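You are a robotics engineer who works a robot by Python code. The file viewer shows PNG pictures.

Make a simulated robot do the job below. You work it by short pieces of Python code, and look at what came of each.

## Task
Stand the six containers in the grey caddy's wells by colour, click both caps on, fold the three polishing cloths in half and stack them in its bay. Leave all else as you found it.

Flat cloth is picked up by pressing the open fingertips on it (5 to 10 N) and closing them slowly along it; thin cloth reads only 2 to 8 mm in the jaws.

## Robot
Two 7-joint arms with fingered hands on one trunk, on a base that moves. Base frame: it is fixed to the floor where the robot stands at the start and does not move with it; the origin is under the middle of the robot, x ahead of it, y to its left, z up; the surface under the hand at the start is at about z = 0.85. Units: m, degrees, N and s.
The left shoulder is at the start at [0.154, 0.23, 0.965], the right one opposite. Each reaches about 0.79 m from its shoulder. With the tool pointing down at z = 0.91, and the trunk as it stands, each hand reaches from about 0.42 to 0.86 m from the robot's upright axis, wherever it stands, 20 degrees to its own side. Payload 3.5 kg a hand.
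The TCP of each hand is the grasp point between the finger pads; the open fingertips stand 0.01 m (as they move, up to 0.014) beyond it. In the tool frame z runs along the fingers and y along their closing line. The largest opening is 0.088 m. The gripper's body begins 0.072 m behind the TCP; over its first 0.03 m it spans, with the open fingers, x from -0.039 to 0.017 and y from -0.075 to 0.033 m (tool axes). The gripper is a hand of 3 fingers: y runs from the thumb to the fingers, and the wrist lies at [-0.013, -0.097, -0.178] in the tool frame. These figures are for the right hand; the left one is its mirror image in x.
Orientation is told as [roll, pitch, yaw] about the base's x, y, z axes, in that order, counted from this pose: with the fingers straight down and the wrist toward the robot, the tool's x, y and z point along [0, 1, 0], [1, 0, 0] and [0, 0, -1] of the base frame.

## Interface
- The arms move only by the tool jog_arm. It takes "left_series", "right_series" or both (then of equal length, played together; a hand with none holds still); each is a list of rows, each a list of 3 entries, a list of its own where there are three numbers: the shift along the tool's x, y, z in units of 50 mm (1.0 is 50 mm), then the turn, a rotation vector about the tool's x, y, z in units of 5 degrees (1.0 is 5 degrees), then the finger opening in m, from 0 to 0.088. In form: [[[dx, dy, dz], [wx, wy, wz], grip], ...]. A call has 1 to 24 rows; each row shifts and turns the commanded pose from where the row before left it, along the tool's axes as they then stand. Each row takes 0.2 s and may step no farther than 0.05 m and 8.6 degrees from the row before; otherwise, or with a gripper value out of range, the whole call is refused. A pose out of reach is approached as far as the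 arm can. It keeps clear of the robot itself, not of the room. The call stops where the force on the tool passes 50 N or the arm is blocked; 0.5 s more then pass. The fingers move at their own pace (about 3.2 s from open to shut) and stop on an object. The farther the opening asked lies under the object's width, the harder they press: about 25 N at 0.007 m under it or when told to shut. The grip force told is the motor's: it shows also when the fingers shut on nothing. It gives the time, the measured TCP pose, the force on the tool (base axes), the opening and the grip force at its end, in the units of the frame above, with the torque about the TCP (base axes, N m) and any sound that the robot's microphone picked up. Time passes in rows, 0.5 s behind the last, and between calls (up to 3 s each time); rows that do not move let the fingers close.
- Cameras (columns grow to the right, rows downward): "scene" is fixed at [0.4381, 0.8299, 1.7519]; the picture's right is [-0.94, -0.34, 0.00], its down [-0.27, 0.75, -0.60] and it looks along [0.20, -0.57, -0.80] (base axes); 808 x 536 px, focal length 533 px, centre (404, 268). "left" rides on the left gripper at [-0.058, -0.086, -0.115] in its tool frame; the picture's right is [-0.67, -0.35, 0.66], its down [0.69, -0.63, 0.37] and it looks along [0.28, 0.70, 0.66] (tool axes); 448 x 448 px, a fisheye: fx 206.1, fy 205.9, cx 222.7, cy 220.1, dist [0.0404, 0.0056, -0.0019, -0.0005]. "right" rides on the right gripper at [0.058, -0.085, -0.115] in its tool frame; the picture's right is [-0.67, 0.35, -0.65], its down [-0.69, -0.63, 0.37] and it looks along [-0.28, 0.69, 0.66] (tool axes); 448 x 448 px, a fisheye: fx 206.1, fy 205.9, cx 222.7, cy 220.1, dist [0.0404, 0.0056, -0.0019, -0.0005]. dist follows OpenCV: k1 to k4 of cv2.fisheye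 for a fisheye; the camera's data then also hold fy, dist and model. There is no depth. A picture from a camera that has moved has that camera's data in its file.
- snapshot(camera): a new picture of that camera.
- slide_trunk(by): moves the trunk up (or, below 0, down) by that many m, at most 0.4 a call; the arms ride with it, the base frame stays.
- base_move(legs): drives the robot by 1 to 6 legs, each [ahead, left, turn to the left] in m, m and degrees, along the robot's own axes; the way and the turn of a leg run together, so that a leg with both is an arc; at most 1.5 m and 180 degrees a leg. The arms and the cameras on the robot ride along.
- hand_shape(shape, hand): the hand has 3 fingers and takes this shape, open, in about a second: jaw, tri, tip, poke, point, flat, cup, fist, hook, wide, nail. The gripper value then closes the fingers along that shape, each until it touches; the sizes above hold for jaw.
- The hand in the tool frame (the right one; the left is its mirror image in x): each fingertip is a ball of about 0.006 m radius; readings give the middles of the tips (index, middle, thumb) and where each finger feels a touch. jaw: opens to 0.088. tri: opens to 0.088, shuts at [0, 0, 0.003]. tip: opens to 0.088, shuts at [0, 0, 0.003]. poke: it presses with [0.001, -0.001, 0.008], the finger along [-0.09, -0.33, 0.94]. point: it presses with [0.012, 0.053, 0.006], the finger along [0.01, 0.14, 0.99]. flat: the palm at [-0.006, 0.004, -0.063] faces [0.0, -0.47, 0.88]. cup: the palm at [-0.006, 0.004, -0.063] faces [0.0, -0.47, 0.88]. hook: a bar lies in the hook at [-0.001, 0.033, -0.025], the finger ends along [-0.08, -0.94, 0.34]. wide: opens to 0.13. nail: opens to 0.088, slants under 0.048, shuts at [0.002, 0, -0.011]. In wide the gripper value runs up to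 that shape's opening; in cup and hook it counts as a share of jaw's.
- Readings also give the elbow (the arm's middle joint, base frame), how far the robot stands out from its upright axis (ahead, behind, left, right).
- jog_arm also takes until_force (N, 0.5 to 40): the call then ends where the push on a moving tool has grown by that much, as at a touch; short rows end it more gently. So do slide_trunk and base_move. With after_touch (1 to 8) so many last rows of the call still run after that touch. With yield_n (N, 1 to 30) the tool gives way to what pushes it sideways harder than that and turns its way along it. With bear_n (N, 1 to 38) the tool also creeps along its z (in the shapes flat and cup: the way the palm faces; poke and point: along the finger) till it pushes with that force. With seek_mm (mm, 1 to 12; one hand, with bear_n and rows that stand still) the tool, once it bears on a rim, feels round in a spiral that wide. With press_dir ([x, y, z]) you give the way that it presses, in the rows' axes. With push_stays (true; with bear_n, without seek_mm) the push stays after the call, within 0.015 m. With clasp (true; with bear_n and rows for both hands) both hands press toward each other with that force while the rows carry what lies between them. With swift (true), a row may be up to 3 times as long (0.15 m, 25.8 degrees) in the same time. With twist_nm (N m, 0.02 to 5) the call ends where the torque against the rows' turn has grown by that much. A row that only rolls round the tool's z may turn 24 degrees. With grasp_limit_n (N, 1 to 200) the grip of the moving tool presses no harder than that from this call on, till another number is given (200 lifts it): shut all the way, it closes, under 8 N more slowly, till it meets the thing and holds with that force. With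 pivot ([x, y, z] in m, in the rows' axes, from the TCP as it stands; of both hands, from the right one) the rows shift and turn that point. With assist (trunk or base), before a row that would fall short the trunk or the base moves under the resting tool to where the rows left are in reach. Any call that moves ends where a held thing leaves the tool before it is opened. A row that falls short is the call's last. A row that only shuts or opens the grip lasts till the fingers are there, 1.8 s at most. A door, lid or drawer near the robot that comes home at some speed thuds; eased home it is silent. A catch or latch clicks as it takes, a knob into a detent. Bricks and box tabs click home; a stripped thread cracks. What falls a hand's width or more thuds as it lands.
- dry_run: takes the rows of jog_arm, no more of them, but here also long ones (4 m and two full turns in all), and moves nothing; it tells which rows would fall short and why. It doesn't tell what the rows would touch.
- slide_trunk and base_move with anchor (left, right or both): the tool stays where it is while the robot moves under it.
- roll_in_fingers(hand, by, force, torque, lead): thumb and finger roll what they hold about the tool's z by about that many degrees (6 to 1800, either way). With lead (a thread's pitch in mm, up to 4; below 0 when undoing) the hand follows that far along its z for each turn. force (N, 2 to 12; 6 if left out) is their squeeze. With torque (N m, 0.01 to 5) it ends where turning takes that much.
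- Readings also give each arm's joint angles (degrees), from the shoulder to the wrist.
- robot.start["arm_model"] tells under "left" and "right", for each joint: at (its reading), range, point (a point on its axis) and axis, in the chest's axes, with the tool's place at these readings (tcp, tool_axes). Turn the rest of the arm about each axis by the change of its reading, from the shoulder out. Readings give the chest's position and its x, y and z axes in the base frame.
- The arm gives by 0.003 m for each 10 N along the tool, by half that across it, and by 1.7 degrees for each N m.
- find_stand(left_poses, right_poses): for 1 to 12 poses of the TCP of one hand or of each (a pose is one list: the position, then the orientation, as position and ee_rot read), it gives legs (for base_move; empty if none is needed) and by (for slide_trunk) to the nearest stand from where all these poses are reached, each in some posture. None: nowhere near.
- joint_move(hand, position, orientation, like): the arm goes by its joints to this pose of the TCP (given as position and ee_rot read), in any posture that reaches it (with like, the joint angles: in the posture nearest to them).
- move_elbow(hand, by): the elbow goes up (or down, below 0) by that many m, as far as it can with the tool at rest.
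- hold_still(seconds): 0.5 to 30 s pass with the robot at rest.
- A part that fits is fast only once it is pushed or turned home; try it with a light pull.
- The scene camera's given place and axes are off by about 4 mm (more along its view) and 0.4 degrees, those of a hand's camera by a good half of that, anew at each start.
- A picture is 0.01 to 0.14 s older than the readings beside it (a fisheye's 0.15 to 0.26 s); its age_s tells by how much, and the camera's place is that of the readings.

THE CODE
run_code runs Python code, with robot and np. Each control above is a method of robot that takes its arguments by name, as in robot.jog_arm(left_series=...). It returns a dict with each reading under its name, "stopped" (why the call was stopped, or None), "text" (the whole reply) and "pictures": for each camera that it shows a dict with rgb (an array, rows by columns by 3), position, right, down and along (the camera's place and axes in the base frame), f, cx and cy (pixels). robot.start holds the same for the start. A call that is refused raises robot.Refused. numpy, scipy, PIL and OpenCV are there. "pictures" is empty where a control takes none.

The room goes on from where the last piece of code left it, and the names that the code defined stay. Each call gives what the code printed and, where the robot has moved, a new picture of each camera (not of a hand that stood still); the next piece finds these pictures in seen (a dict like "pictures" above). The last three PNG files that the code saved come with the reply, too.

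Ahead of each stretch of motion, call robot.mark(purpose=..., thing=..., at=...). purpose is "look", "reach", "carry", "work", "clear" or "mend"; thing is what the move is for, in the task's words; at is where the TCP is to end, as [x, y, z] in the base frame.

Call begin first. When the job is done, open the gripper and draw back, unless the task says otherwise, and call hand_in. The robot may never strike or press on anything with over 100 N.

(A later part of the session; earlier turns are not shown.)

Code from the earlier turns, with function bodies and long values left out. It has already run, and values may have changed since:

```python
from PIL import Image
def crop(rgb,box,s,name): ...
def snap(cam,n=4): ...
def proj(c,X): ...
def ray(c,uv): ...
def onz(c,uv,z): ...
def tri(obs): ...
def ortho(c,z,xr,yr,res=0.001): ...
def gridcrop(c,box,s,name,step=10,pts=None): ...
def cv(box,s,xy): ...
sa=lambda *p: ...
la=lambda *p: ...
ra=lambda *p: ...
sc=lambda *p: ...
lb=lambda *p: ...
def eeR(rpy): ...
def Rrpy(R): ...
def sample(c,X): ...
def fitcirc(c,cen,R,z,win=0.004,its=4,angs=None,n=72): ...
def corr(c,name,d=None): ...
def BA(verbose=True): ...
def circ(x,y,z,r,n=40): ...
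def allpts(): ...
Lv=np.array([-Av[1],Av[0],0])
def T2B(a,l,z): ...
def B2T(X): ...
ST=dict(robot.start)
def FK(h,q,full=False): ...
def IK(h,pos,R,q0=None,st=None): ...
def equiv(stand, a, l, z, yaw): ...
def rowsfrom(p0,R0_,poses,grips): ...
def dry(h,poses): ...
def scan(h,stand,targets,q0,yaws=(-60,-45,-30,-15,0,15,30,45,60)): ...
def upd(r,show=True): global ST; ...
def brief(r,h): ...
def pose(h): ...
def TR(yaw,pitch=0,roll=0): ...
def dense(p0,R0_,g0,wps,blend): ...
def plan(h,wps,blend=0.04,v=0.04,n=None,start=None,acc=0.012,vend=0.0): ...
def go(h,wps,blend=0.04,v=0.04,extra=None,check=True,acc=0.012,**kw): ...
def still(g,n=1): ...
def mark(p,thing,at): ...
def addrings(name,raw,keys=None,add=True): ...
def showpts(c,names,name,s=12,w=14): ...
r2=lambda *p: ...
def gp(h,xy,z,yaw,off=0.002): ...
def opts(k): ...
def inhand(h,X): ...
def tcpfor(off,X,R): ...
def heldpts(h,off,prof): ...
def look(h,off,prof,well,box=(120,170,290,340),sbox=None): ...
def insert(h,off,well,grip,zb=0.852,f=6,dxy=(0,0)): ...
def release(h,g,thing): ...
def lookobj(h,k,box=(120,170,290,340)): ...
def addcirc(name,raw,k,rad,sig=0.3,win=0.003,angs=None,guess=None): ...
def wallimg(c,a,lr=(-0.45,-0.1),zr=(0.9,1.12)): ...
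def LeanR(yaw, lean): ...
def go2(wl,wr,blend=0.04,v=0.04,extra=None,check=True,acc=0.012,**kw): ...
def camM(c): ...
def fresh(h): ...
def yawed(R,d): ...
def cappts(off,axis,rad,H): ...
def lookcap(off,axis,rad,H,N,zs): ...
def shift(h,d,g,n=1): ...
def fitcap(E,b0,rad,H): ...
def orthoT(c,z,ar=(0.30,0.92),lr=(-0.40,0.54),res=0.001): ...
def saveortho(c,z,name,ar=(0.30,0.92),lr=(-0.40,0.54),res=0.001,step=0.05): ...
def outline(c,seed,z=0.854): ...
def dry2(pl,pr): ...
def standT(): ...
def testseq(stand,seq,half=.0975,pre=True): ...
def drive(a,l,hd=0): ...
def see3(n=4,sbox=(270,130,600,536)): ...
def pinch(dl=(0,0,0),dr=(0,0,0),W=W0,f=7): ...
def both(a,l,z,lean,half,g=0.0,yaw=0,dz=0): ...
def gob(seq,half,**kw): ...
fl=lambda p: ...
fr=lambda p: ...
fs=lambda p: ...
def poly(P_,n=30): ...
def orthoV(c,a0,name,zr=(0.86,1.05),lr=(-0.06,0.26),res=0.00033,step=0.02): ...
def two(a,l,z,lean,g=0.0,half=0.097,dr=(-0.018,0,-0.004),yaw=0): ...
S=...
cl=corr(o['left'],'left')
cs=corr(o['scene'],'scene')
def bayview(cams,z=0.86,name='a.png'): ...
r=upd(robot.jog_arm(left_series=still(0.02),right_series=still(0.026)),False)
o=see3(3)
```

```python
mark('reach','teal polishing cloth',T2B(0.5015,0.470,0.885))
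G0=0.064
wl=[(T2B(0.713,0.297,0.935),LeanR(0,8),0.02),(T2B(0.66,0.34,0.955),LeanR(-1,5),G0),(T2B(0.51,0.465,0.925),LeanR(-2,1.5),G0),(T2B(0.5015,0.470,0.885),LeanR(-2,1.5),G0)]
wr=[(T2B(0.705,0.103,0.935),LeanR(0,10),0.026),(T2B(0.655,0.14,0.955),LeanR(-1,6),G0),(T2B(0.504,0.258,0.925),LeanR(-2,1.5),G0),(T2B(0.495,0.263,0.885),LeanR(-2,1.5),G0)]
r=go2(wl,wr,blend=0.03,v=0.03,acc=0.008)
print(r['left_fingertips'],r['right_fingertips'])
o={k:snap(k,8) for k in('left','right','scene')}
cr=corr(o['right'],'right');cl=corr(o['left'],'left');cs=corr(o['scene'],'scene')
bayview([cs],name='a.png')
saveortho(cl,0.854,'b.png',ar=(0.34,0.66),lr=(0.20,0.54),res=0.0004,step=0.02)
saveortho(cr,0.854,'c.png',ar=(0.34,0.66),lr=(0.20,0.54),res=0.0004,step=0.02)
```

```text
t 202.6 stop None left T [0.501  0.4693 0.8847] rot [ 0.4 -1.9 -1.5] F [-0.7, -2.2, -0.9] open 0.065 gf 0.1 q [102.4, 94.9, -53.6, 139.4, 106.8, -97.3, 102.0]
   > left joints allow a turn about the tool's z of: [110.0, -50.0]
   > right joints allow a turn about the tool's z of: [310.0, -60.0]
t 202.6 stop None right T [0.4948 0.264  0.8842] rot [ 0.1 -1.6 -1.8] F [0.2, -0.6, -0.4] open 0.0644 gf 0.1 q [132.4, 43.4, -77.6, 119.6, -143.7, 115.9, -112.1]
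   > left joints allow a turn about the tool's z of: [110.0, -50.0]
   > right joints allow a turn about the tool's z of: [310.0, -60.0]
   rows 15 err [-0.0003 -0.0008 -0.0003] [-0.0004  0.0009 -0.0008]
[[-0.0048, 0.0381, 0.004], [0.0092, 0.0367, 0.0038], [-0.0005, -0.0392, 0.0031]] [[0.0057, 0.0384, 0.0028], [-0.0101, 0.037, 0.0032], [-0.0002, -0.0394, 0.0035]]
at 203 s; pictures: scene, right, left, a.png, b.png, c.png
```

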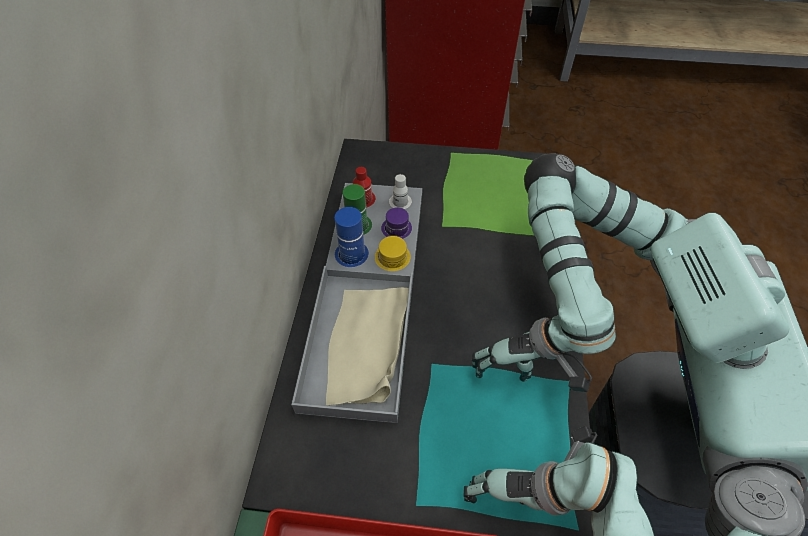

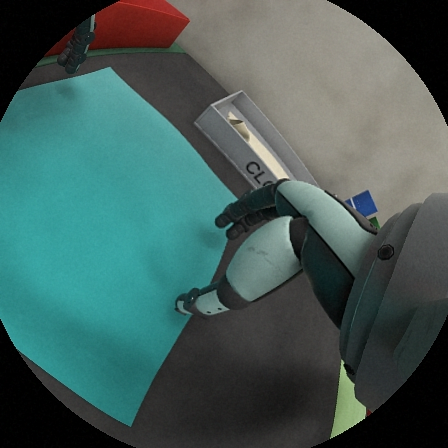

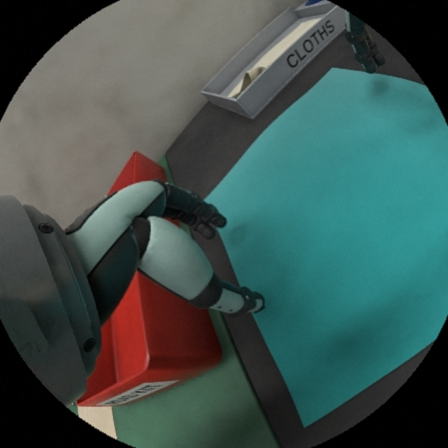

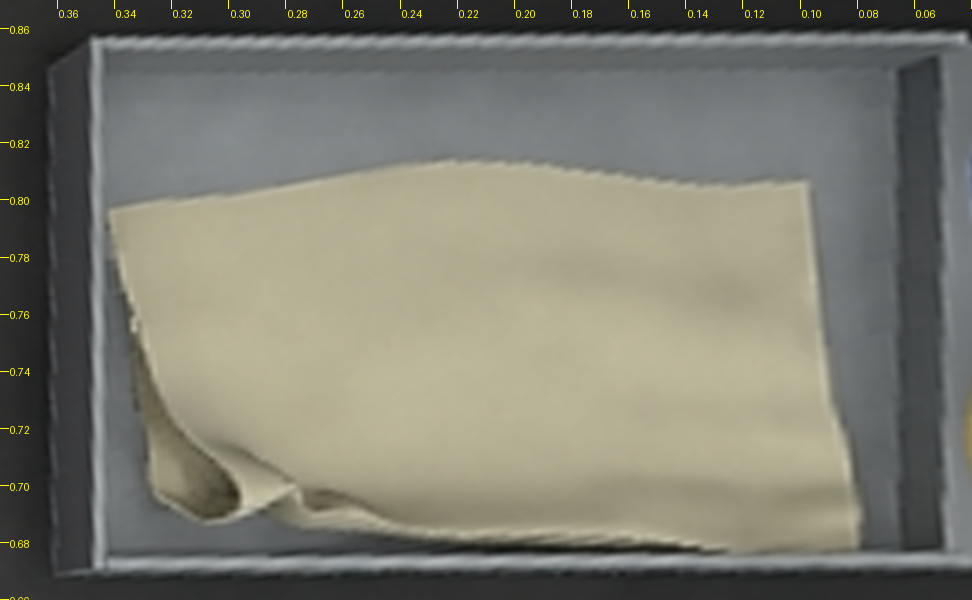

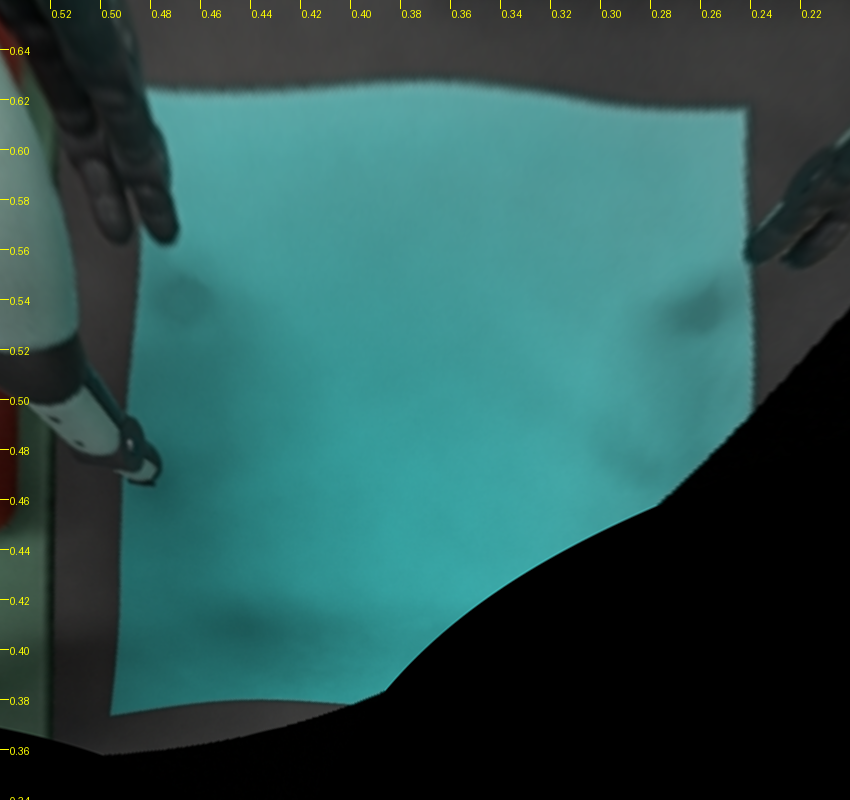

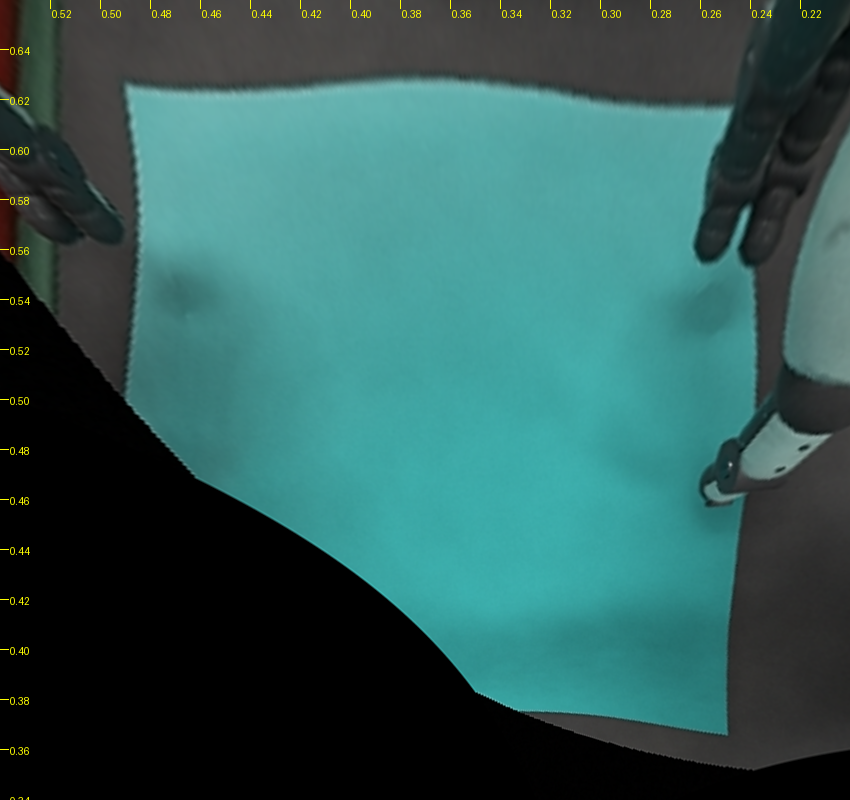

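```python
mark('reach','teal polishing cloth',T2B(0.501,0.469,0.862))
r=go2([(T2B(0.501,0.469,0.865),LeanR(-2,1.5),G0)],[(T2B(0.4932,0.260,0.865),LeanR(-2,1.0),G0)],v=0.012,acc=0.008)
mark('work','teal polishing cloth',T2B(0.501,0.469,0.861))
rows=still(G0,4)+still(0.0,2)
r=upd(robot.jog_arm(left_series=rows,right_series=rows,bear_n=6,grasp_limit_n=12),False);brief(r,'left');brief(r,'right');print(r['left_fingertips'],r['right_fingertips'])
o=see3(3,(380,300,640,536))
```

```text
t 203.7 stop None left T [0.5011 0.4682 0.8658] rot [-0.3 -1.4 -2. ] F [-1.5, -1.6, -0.6] open 0.065 gf 0.0 q [99.1, 95.0, -54.2, 140.4, 102.7, -94.0, 101.4]
   > left joints allow a turn about the tool's z of: [110.0, -40.0]
   > right joints allow a turn about the tool's z of: [300.0, -70.0]
t 203.7 stop None right T [0.4937 0.2595 0.8649] rot [ 0.  -1.1 -2.3] F [0.7, 0.0, 1.2] open 0.0644 gf 0.1 q [130.6, 43.3, -79.0, 121.2, -145.1, 115.2, -109.9]
   > left joints allow a turn about the tool's z of: [110.0, -40.0]
   > right joints allow a turn about the tool's z of: [300.0, -70.0]
   rows 4 err [ 0.0002 -0.0007  0.0008] [ 0.0006 -0.0003 -0.0001]
t 207.3 stop stopped in row 5 (right hand): the held thing left the tool; the commanded pose is now the measured one left T [0.5011 0.4677 0.8599] rot [-0.4 -0.8 -2.1] F [-1.9, -0.3, -1.1] open 0.0238 gf 12.1 q [98.4, 94.7, -54.5, 140.3, 102.1, -93.6, 101.4]
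   > left joints allow a turn about the tool's z of: [110.0, -40.0]
   > right joints allow a turn about the tool's z of: [300.0, -70.0]
   > stopped in row 5 (right hand): the held thing left the tool; the commanded pose is now the measured one
t 207.3 stop stopped in row 5 (right hand): the held thing left the tool; the commanded pose is now the measured one right T [0.4942 0.2596 0.8604] rot [-0.1 -0.9 -2.3] F [3.9, 0.0, 2.2] open 0.0205 gf 0.0 q [130.1, 43.2, -79.4, 121.1, -145.3, 114.8, -109.5]
   > left joints allow a turn about the tool's z of: [110.0, -40.0]
   > right joints allow a turn about the tool's z of: [300.0, -70.0]
   > stopped in row 5 (right hand): the held thing left the tool; the commanded pose is now the measured one
[[-0.0042, -0.0018, -0.0001], [0.0092, 0.0185, 0.0016], [-0.0002, -0.018, 0.0009]] [[0.0044, 0.0053, 0.0031], [-0.0096, 0.0199, 0.0027], [-0.0006, -0.021, 0.002]]
at 208 s; pictures: scene, right, left, a.png, b.png
```

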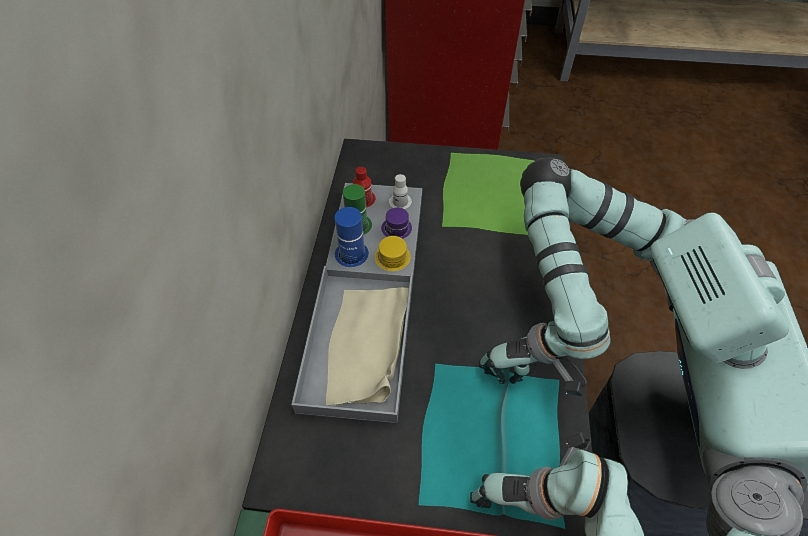

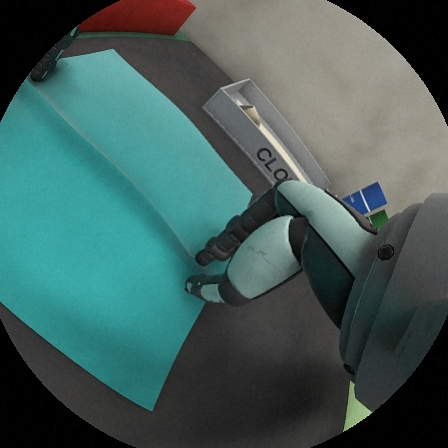

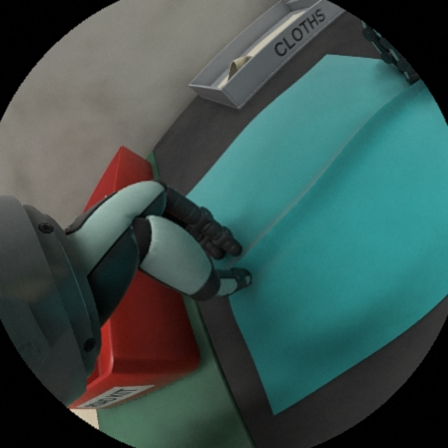

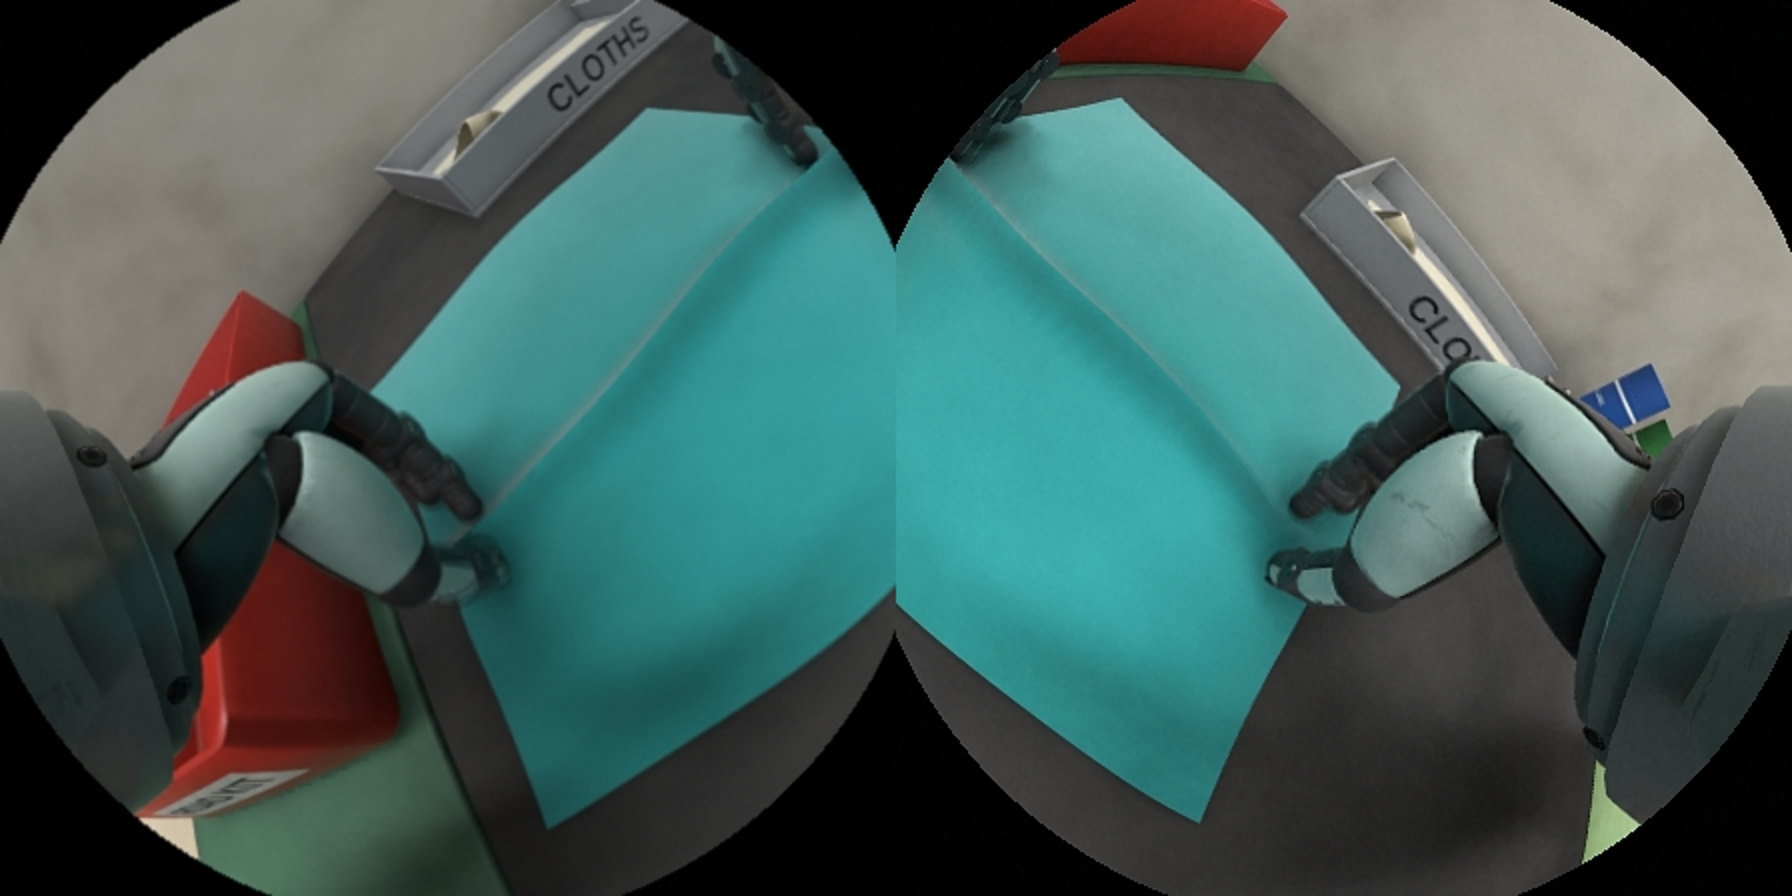

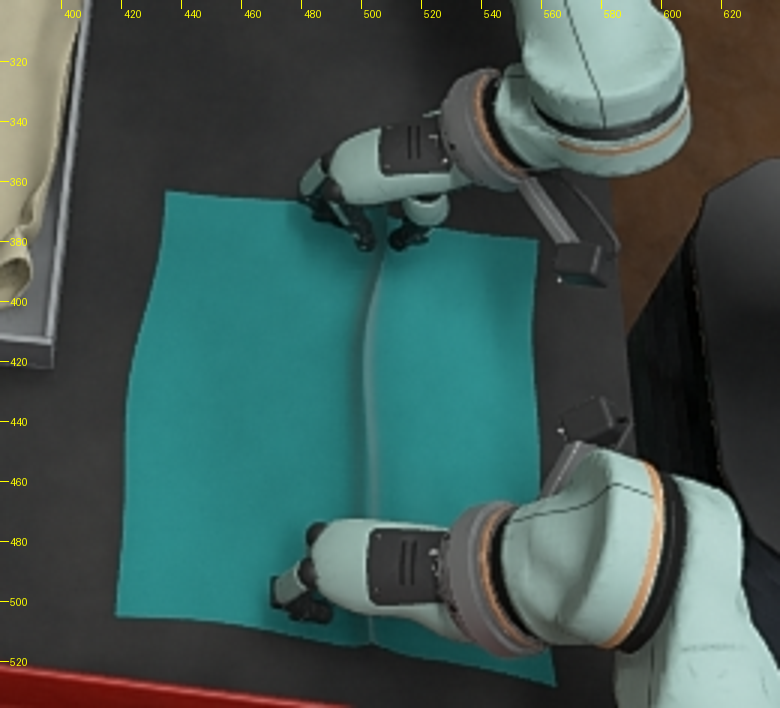

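```python
o={k:snap(k,8) for k in('left','right','scene')}
cr=corr(o['right'],'right');cl=corr(o['left'],'left');cs=corr(o['scene'],'scene')
saveortho(cs,0.854,'a.png',ar=(0.34,0.66),lr=(0.20,0.54),res=0.0004,step=0.02)
def hz(o,name='b.png',s=6):
    def enh(x):
        x=x.astype(float);return np.clip(255*(x/255)**0.7*1.1,0,255).astype(np.uint8)
    A=Image.fromarray(enh(o['left']['rgb'])).crop((170,190,310,320)).resize((140*s,130*s),Image.BICUBIC)
    B=Image.fromarray(enh(o['right']['rgb'])).crop((138,190,278,320)).resize((140*s,130*s),Image.BICUBIC)
    Image.fromarray(np.hstack([np.array(A),np.array(B)])).save(name)
hz(o)
A=Image.fromarray(o['scene']['rgb']).crop((470,345,540,400)).resize((840,660),Image.BICUBIC);B=Image.fromarray(o['scene']['rgb']).crop((465,470,535,525)).resize((840,660),Image.BICUBIC)
Image.fromarray(np.clip(np.hstack([np.array(A),np.array(B)])*1.5,0,255).astype(np.uint8)).save('c.png')
```

```text
at 208 s; pictures: a.png, b.png, c.png
```

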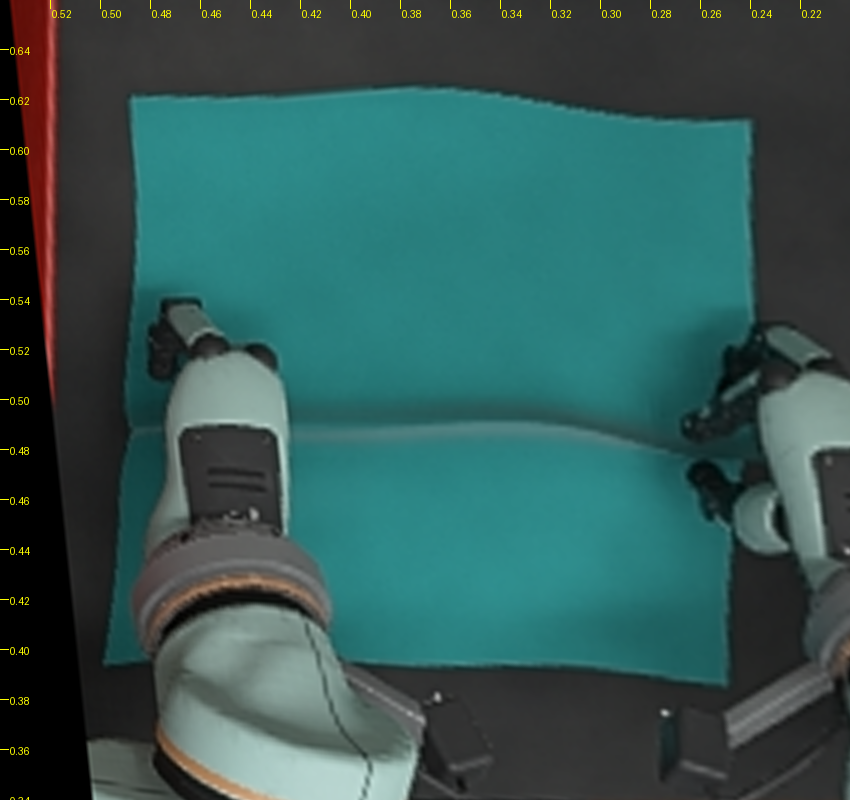

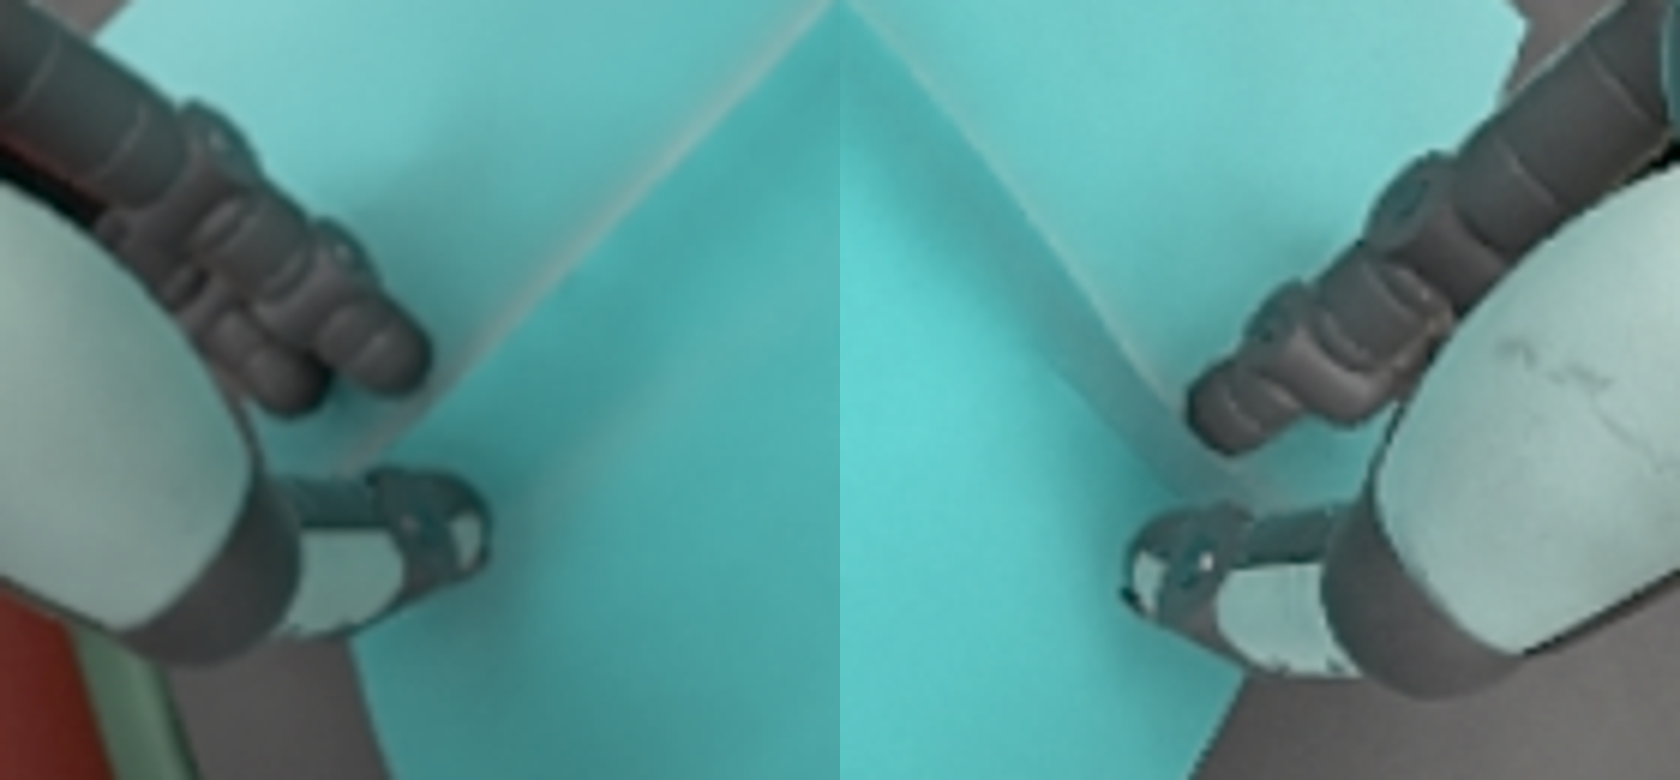

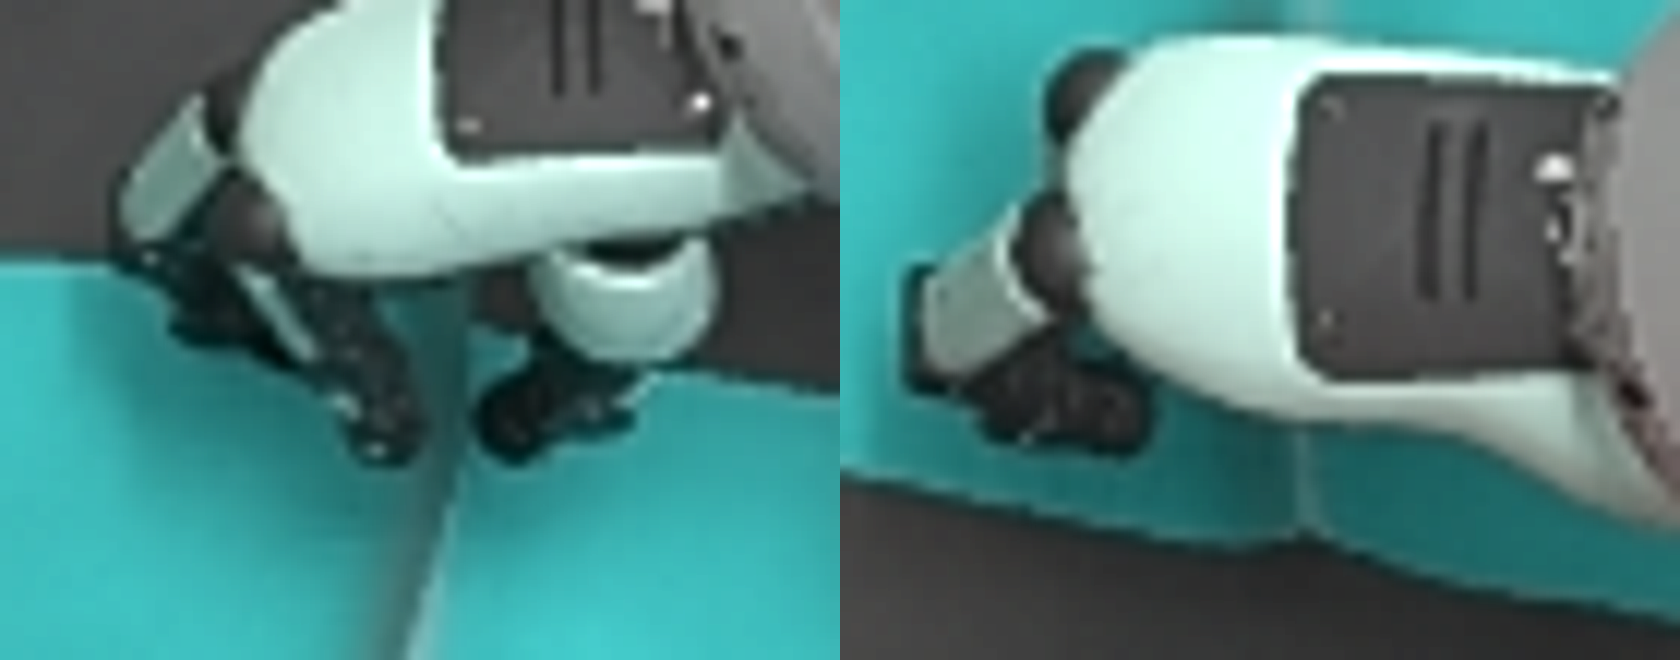

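```python
mark('mend','teal polishing cloth',T2B(0.509,0.468,0.861))
def rws(h,seq):
    return rowsfrom(*pose(h),[(s[0],s[1]) for s in seq],[s[2] for s in seq])
Rl=LeanR(-2,0.5);Rr=LeanR(-2,0.5)
def seqf(h,a1,l,g0):
    a0=B2T(pose(h)[0])[0]
    return [(T2B(a0,l,0.866),Rl,g0)]+[(T2B(a0+(a1-a0)*f,l,0.867),Rl,0.05) for f in(0.1,0.3,0.5,0.7,0.9)]+[(T2B(a1,l,0.8655),Rl,0.05)]
r=upd(robot.jog_arm(left_series=rws('left',seqf('left',0.509,0.468,0.0238)),right_series=rws('right',seqf('right',0.4995,0.2597,0.0205))),False);brief(r,'left');brief(r,'right');print(r['left_fingertips'],r['right_fingertips'])
o={k:snap(k,6) for k in('left','right','scene')}
cs=corr(o['scene'],'scene');saveortho(cs,0.854,'a.png',ar=(0.34,0.66),lr=(0.20,0.54),res=0.0004,step=0.02);hz(o)
```

```text
t 210.0 stop None left T [0.5088 0.4686 0.8656] rot [ 0.1 -0.9 -2. ] F [-0.7, -1.1, -0.8] open 0.0508 gf 0.0 q [99.1, 93.7, -54.4, 138.5, 102.8, -94.7, 100.5]
   > left joints allow a turn about the tool's z of: [110.0, -50.0]
   > right joints allow a turn about the tool's z of: [310.0, -60.0]
t 210.0 stop None right T [0.4988 0.2596 0.8643] rot [ 0.  -0.5 -1.9] F [-1.0, -1.0, -1.8] open 0.0502 gf 0.1 q [130.1, 43.7, -79.0, 120.1, -144.4, 113.9, -110.8]
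   > left joints allow a turn about the tool's z of: [110.0, -50.0]
   > right joints allow a turn about the tool's z of: [310.0, -60.0]
[[-0.0049, 0.0313, 0.0033], [0.0102, 0.0314, 0.0035], [0.0003, -0.0322, 0.002]] [[0.0052, 0.0304, 0.0031], [-0.0088, 0.0307, 0.0029], [-0.0003, -0.0318, 0.0028]]
at 210 s; pictures: scene, right, left, a.png, b.png
```

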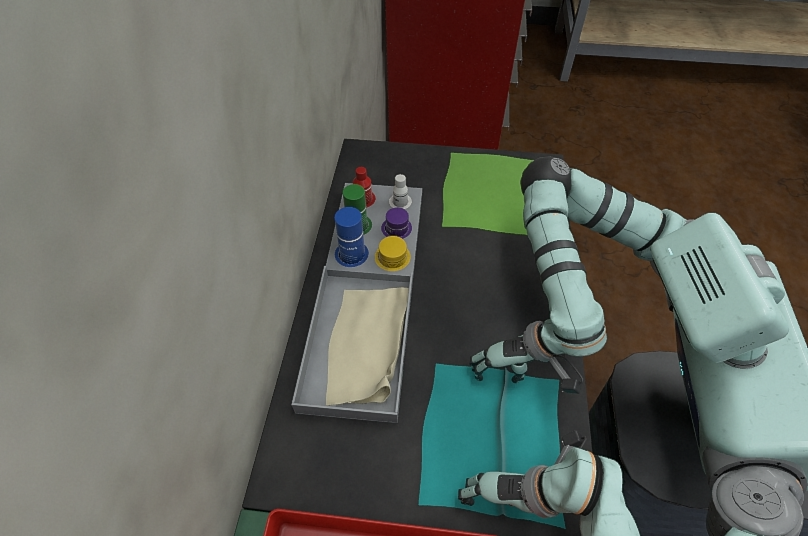

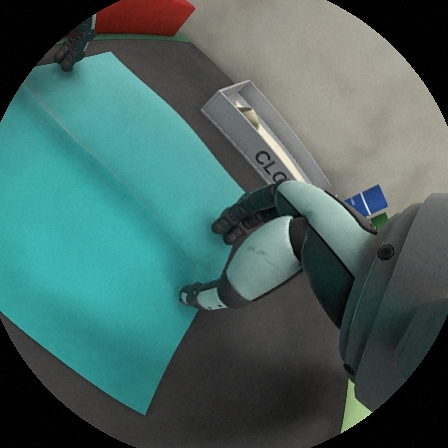

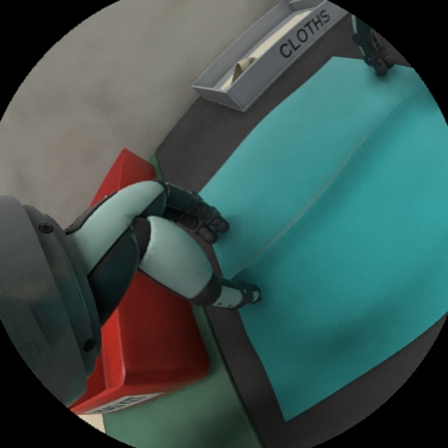

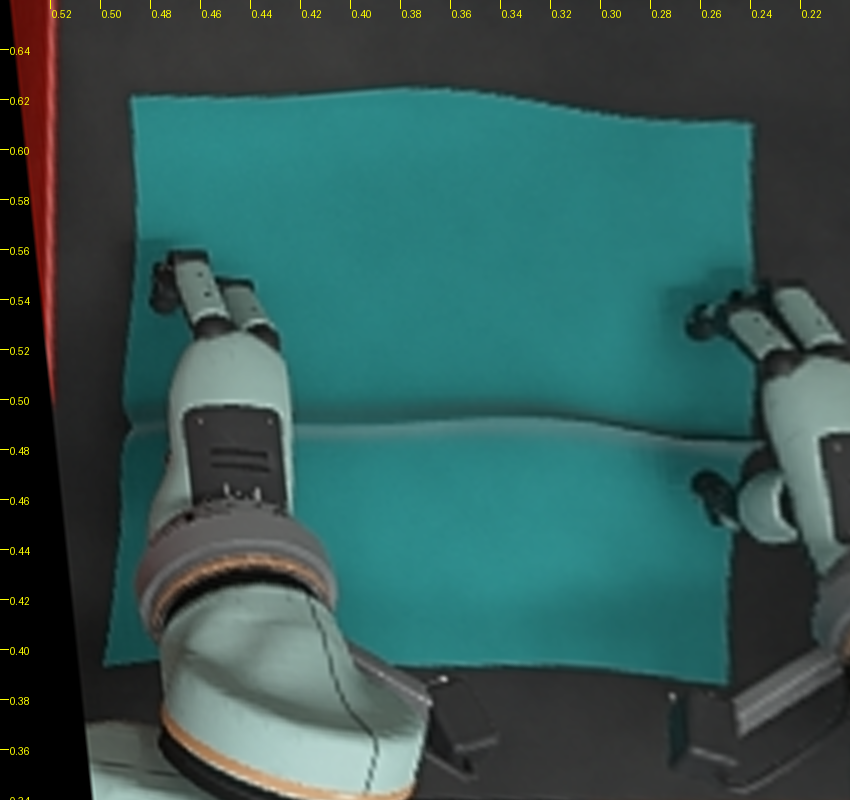

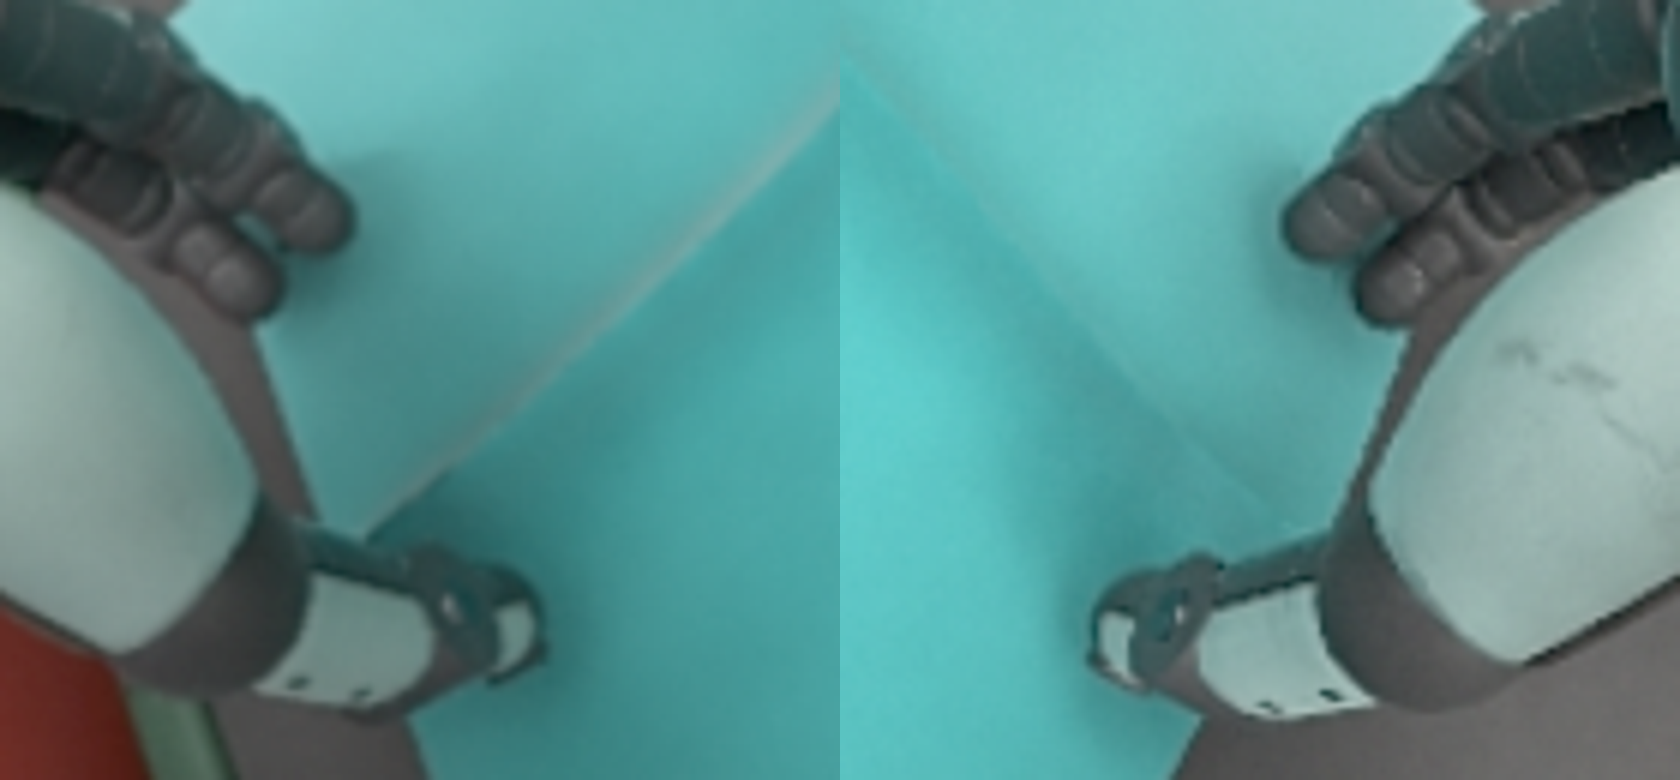

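```python
print(B2T(ST['left_position']),B2T(ST['right_position']),ST['left_opening'],ST['right_opening'])
mark('work','teal polishing cloth',T2B(0.509,0.468,0.861))
rows=still(0.05,4)+still(0.0,2)
r=upd(robot.jog_arm(left_series=rows,right_series=rows,bear_n=5,grasp_limit_n=12),False);brief(r,'left');brief(r,'right');print(r['left_fingertips'],r['right_fingertips'])
o={k:snap(k,6) for k in('left','right','scene')}
cs=corr(o['scene'],'scene');saveortho(cs,0.854,'a.png',ar=(0.34,0.66),lr=(0.20,0.54),res=0.0004,step=0.02);hz(o)
```

```text
[0.5088 0.4686 0.8656] [0.4988 0.2596 0.8643] 0.0508 0.0502
t 215.2 stop None left T [0.5078 0.4679 0.86  ] rot [ 0.1 -0.9 -2. ] F [-1.0, -1.2, 2.7] open 0.0 gf 12.4 q [98.1, 93.4, -54.7, 138.7, 101.5, -94.1, 100.7]
   > left joints allow a turn about the tool's z of: [110.0, -50.0]
   > right joints allow a turn about the tool's z of: [310.0, -60.0]
t 215.2 stop None right T [0.4975 0.2596 0.8601] rot [ 0.1 -0.4 -1.8] F [-2.4, -0.6, 6.5] open 0.0 gf 12.1 q [129.6, 43.5, -79.4, 120.3, -144.7, 113.4, -110.2]
   > left joints allow a turn about the tool's z of: [110.0, -50.0]
   > right joints allow a turn about the tool's z of: [310.0, -60.0]
[[-0.0024, -0.0005, 0.0021], [0.01, -0.0029, 0.0038], [-0.0002, -0.0142, 0.0022]] [[0.0042, -0.0001, 0.0035], [-0.0089, -0.0012, 0.0023], [0.0001, -0.0108, 0.0022]]
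at 215 s; pictures: scene, right, left, a.png, b.png
```

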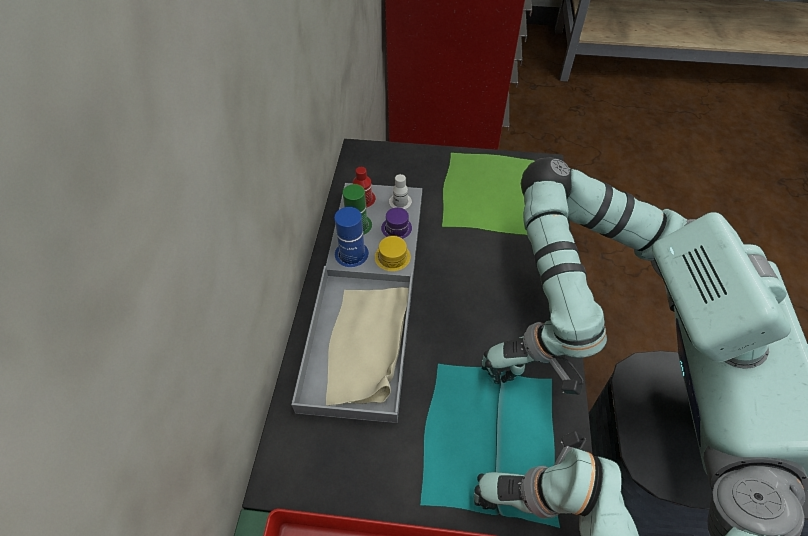

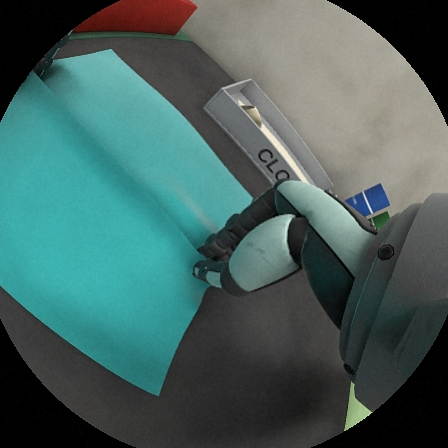

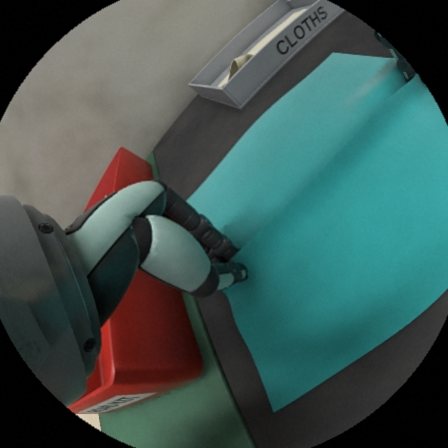

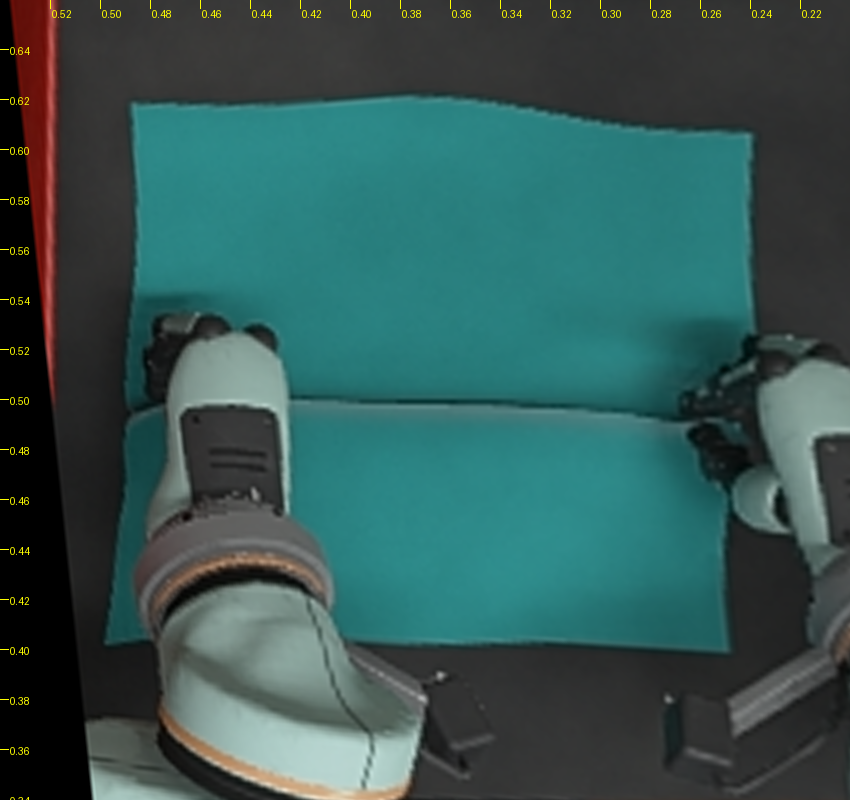

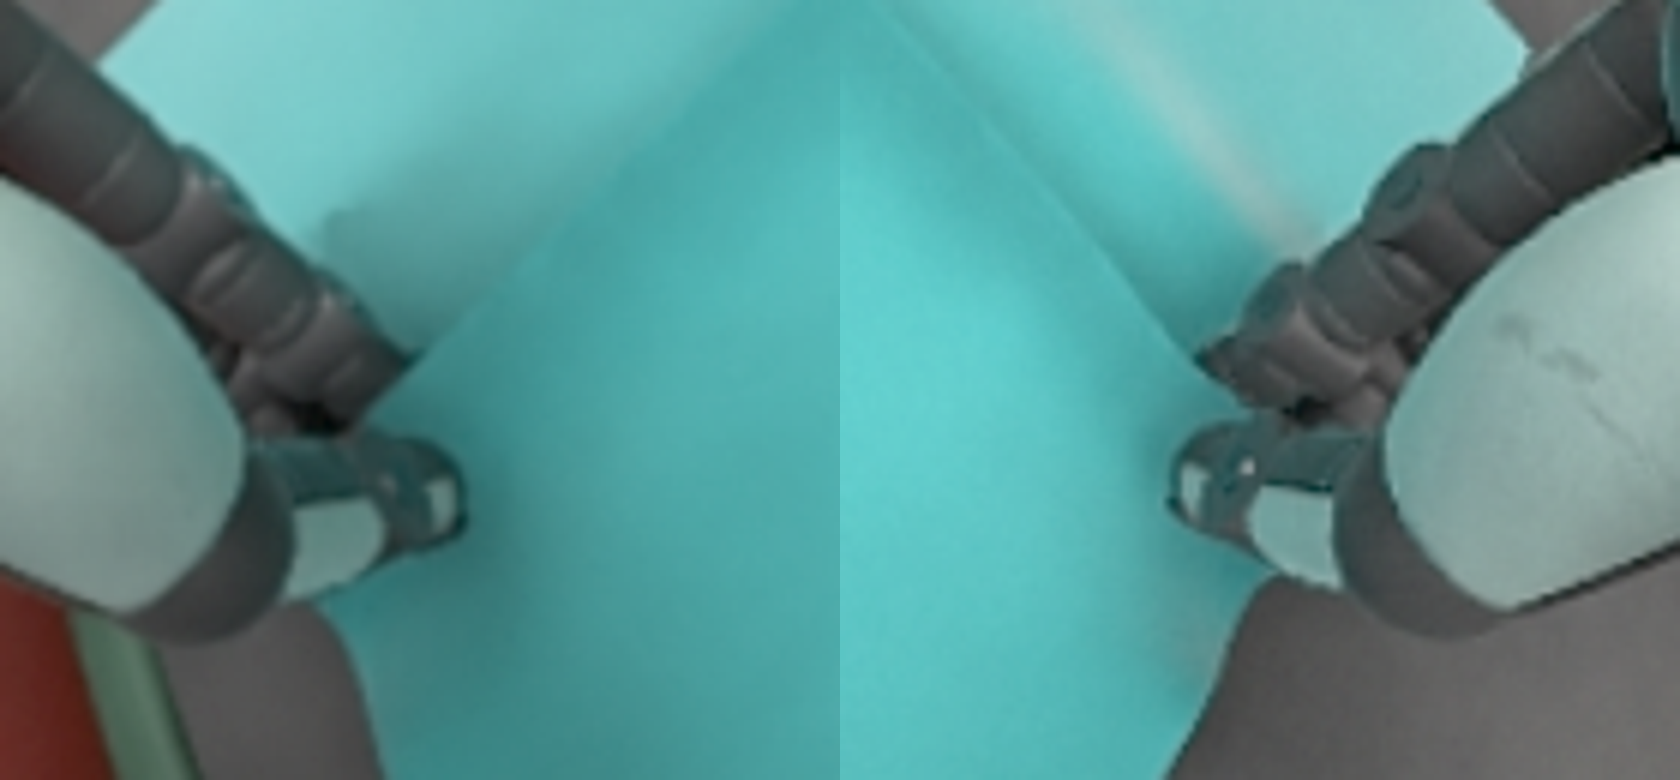

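```python
mark('work','teal polishing cloth',T2B(0.508,0.467,0.90))
def lift_rows(h,dl=0.0):
    return shift(h,[0,0,0.003],0.0,1)+still(0.0,2)+shift(h,[0,0,0.006],0.0,2)+shift(h,np.array([0,0,0.012])+Lv*dl*0.4,0.0,2)+shift(h,np.array([0,0,0.021])+Lv*dl*0.6,0.0,3)
r=upd(robot.jog_arm(left_series=lift_rows('left',-0.001),right_series=lift_rows('right',0.001)),False);brief(r,'left');brief(r,'right');print(r['left_fingertips'],r['right_fingertips'])
o=see3(3,(380,300,640,536))
```

```text
t 217.7 stop None left T [0.5084 0.4677 0.9001] rot [ 0.1 -0.9 -2. ] F [-1.5, -1.4, -1.3] open 0.0 gf 12.2 q [104.2, 93.5, -52.6, 135.8, 110.8, -99.3, 99.8]
   > left joints allow a turn about the tool's z of: [100.0, -50.0]
   > right joints allow a turn about the tool's z of: [310.0, -60.0]
t 217.7 stop None right T [0.4977 0.2606 0.8994] rot [ 0.  -0.4 -1.9] F [1.4, -0.5, -2.5] open 0.0 gf 12.2 q [134.3, 44.8, -77.2, 117.9, -139.9, 114.9, -114.2]
   > left joints allow a turn about the tool's z of: [100.0, -50.0]
   > right joints allow a turn about the tool's z of: [310.0, -60.0]
[[-0.0024, -0.0005, 0.0021], [0.01, -0.0029, 0.0038], [-0.0002, -0.0142, 0.0022]] [[0.0044, -0.0006, 0.0031], [-0.0089, -0.0012, 0.0023], [0.0001, -0.0108, 0.0022]]
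at 218 s; pictures: scene, right, left, a.png, b.png
```

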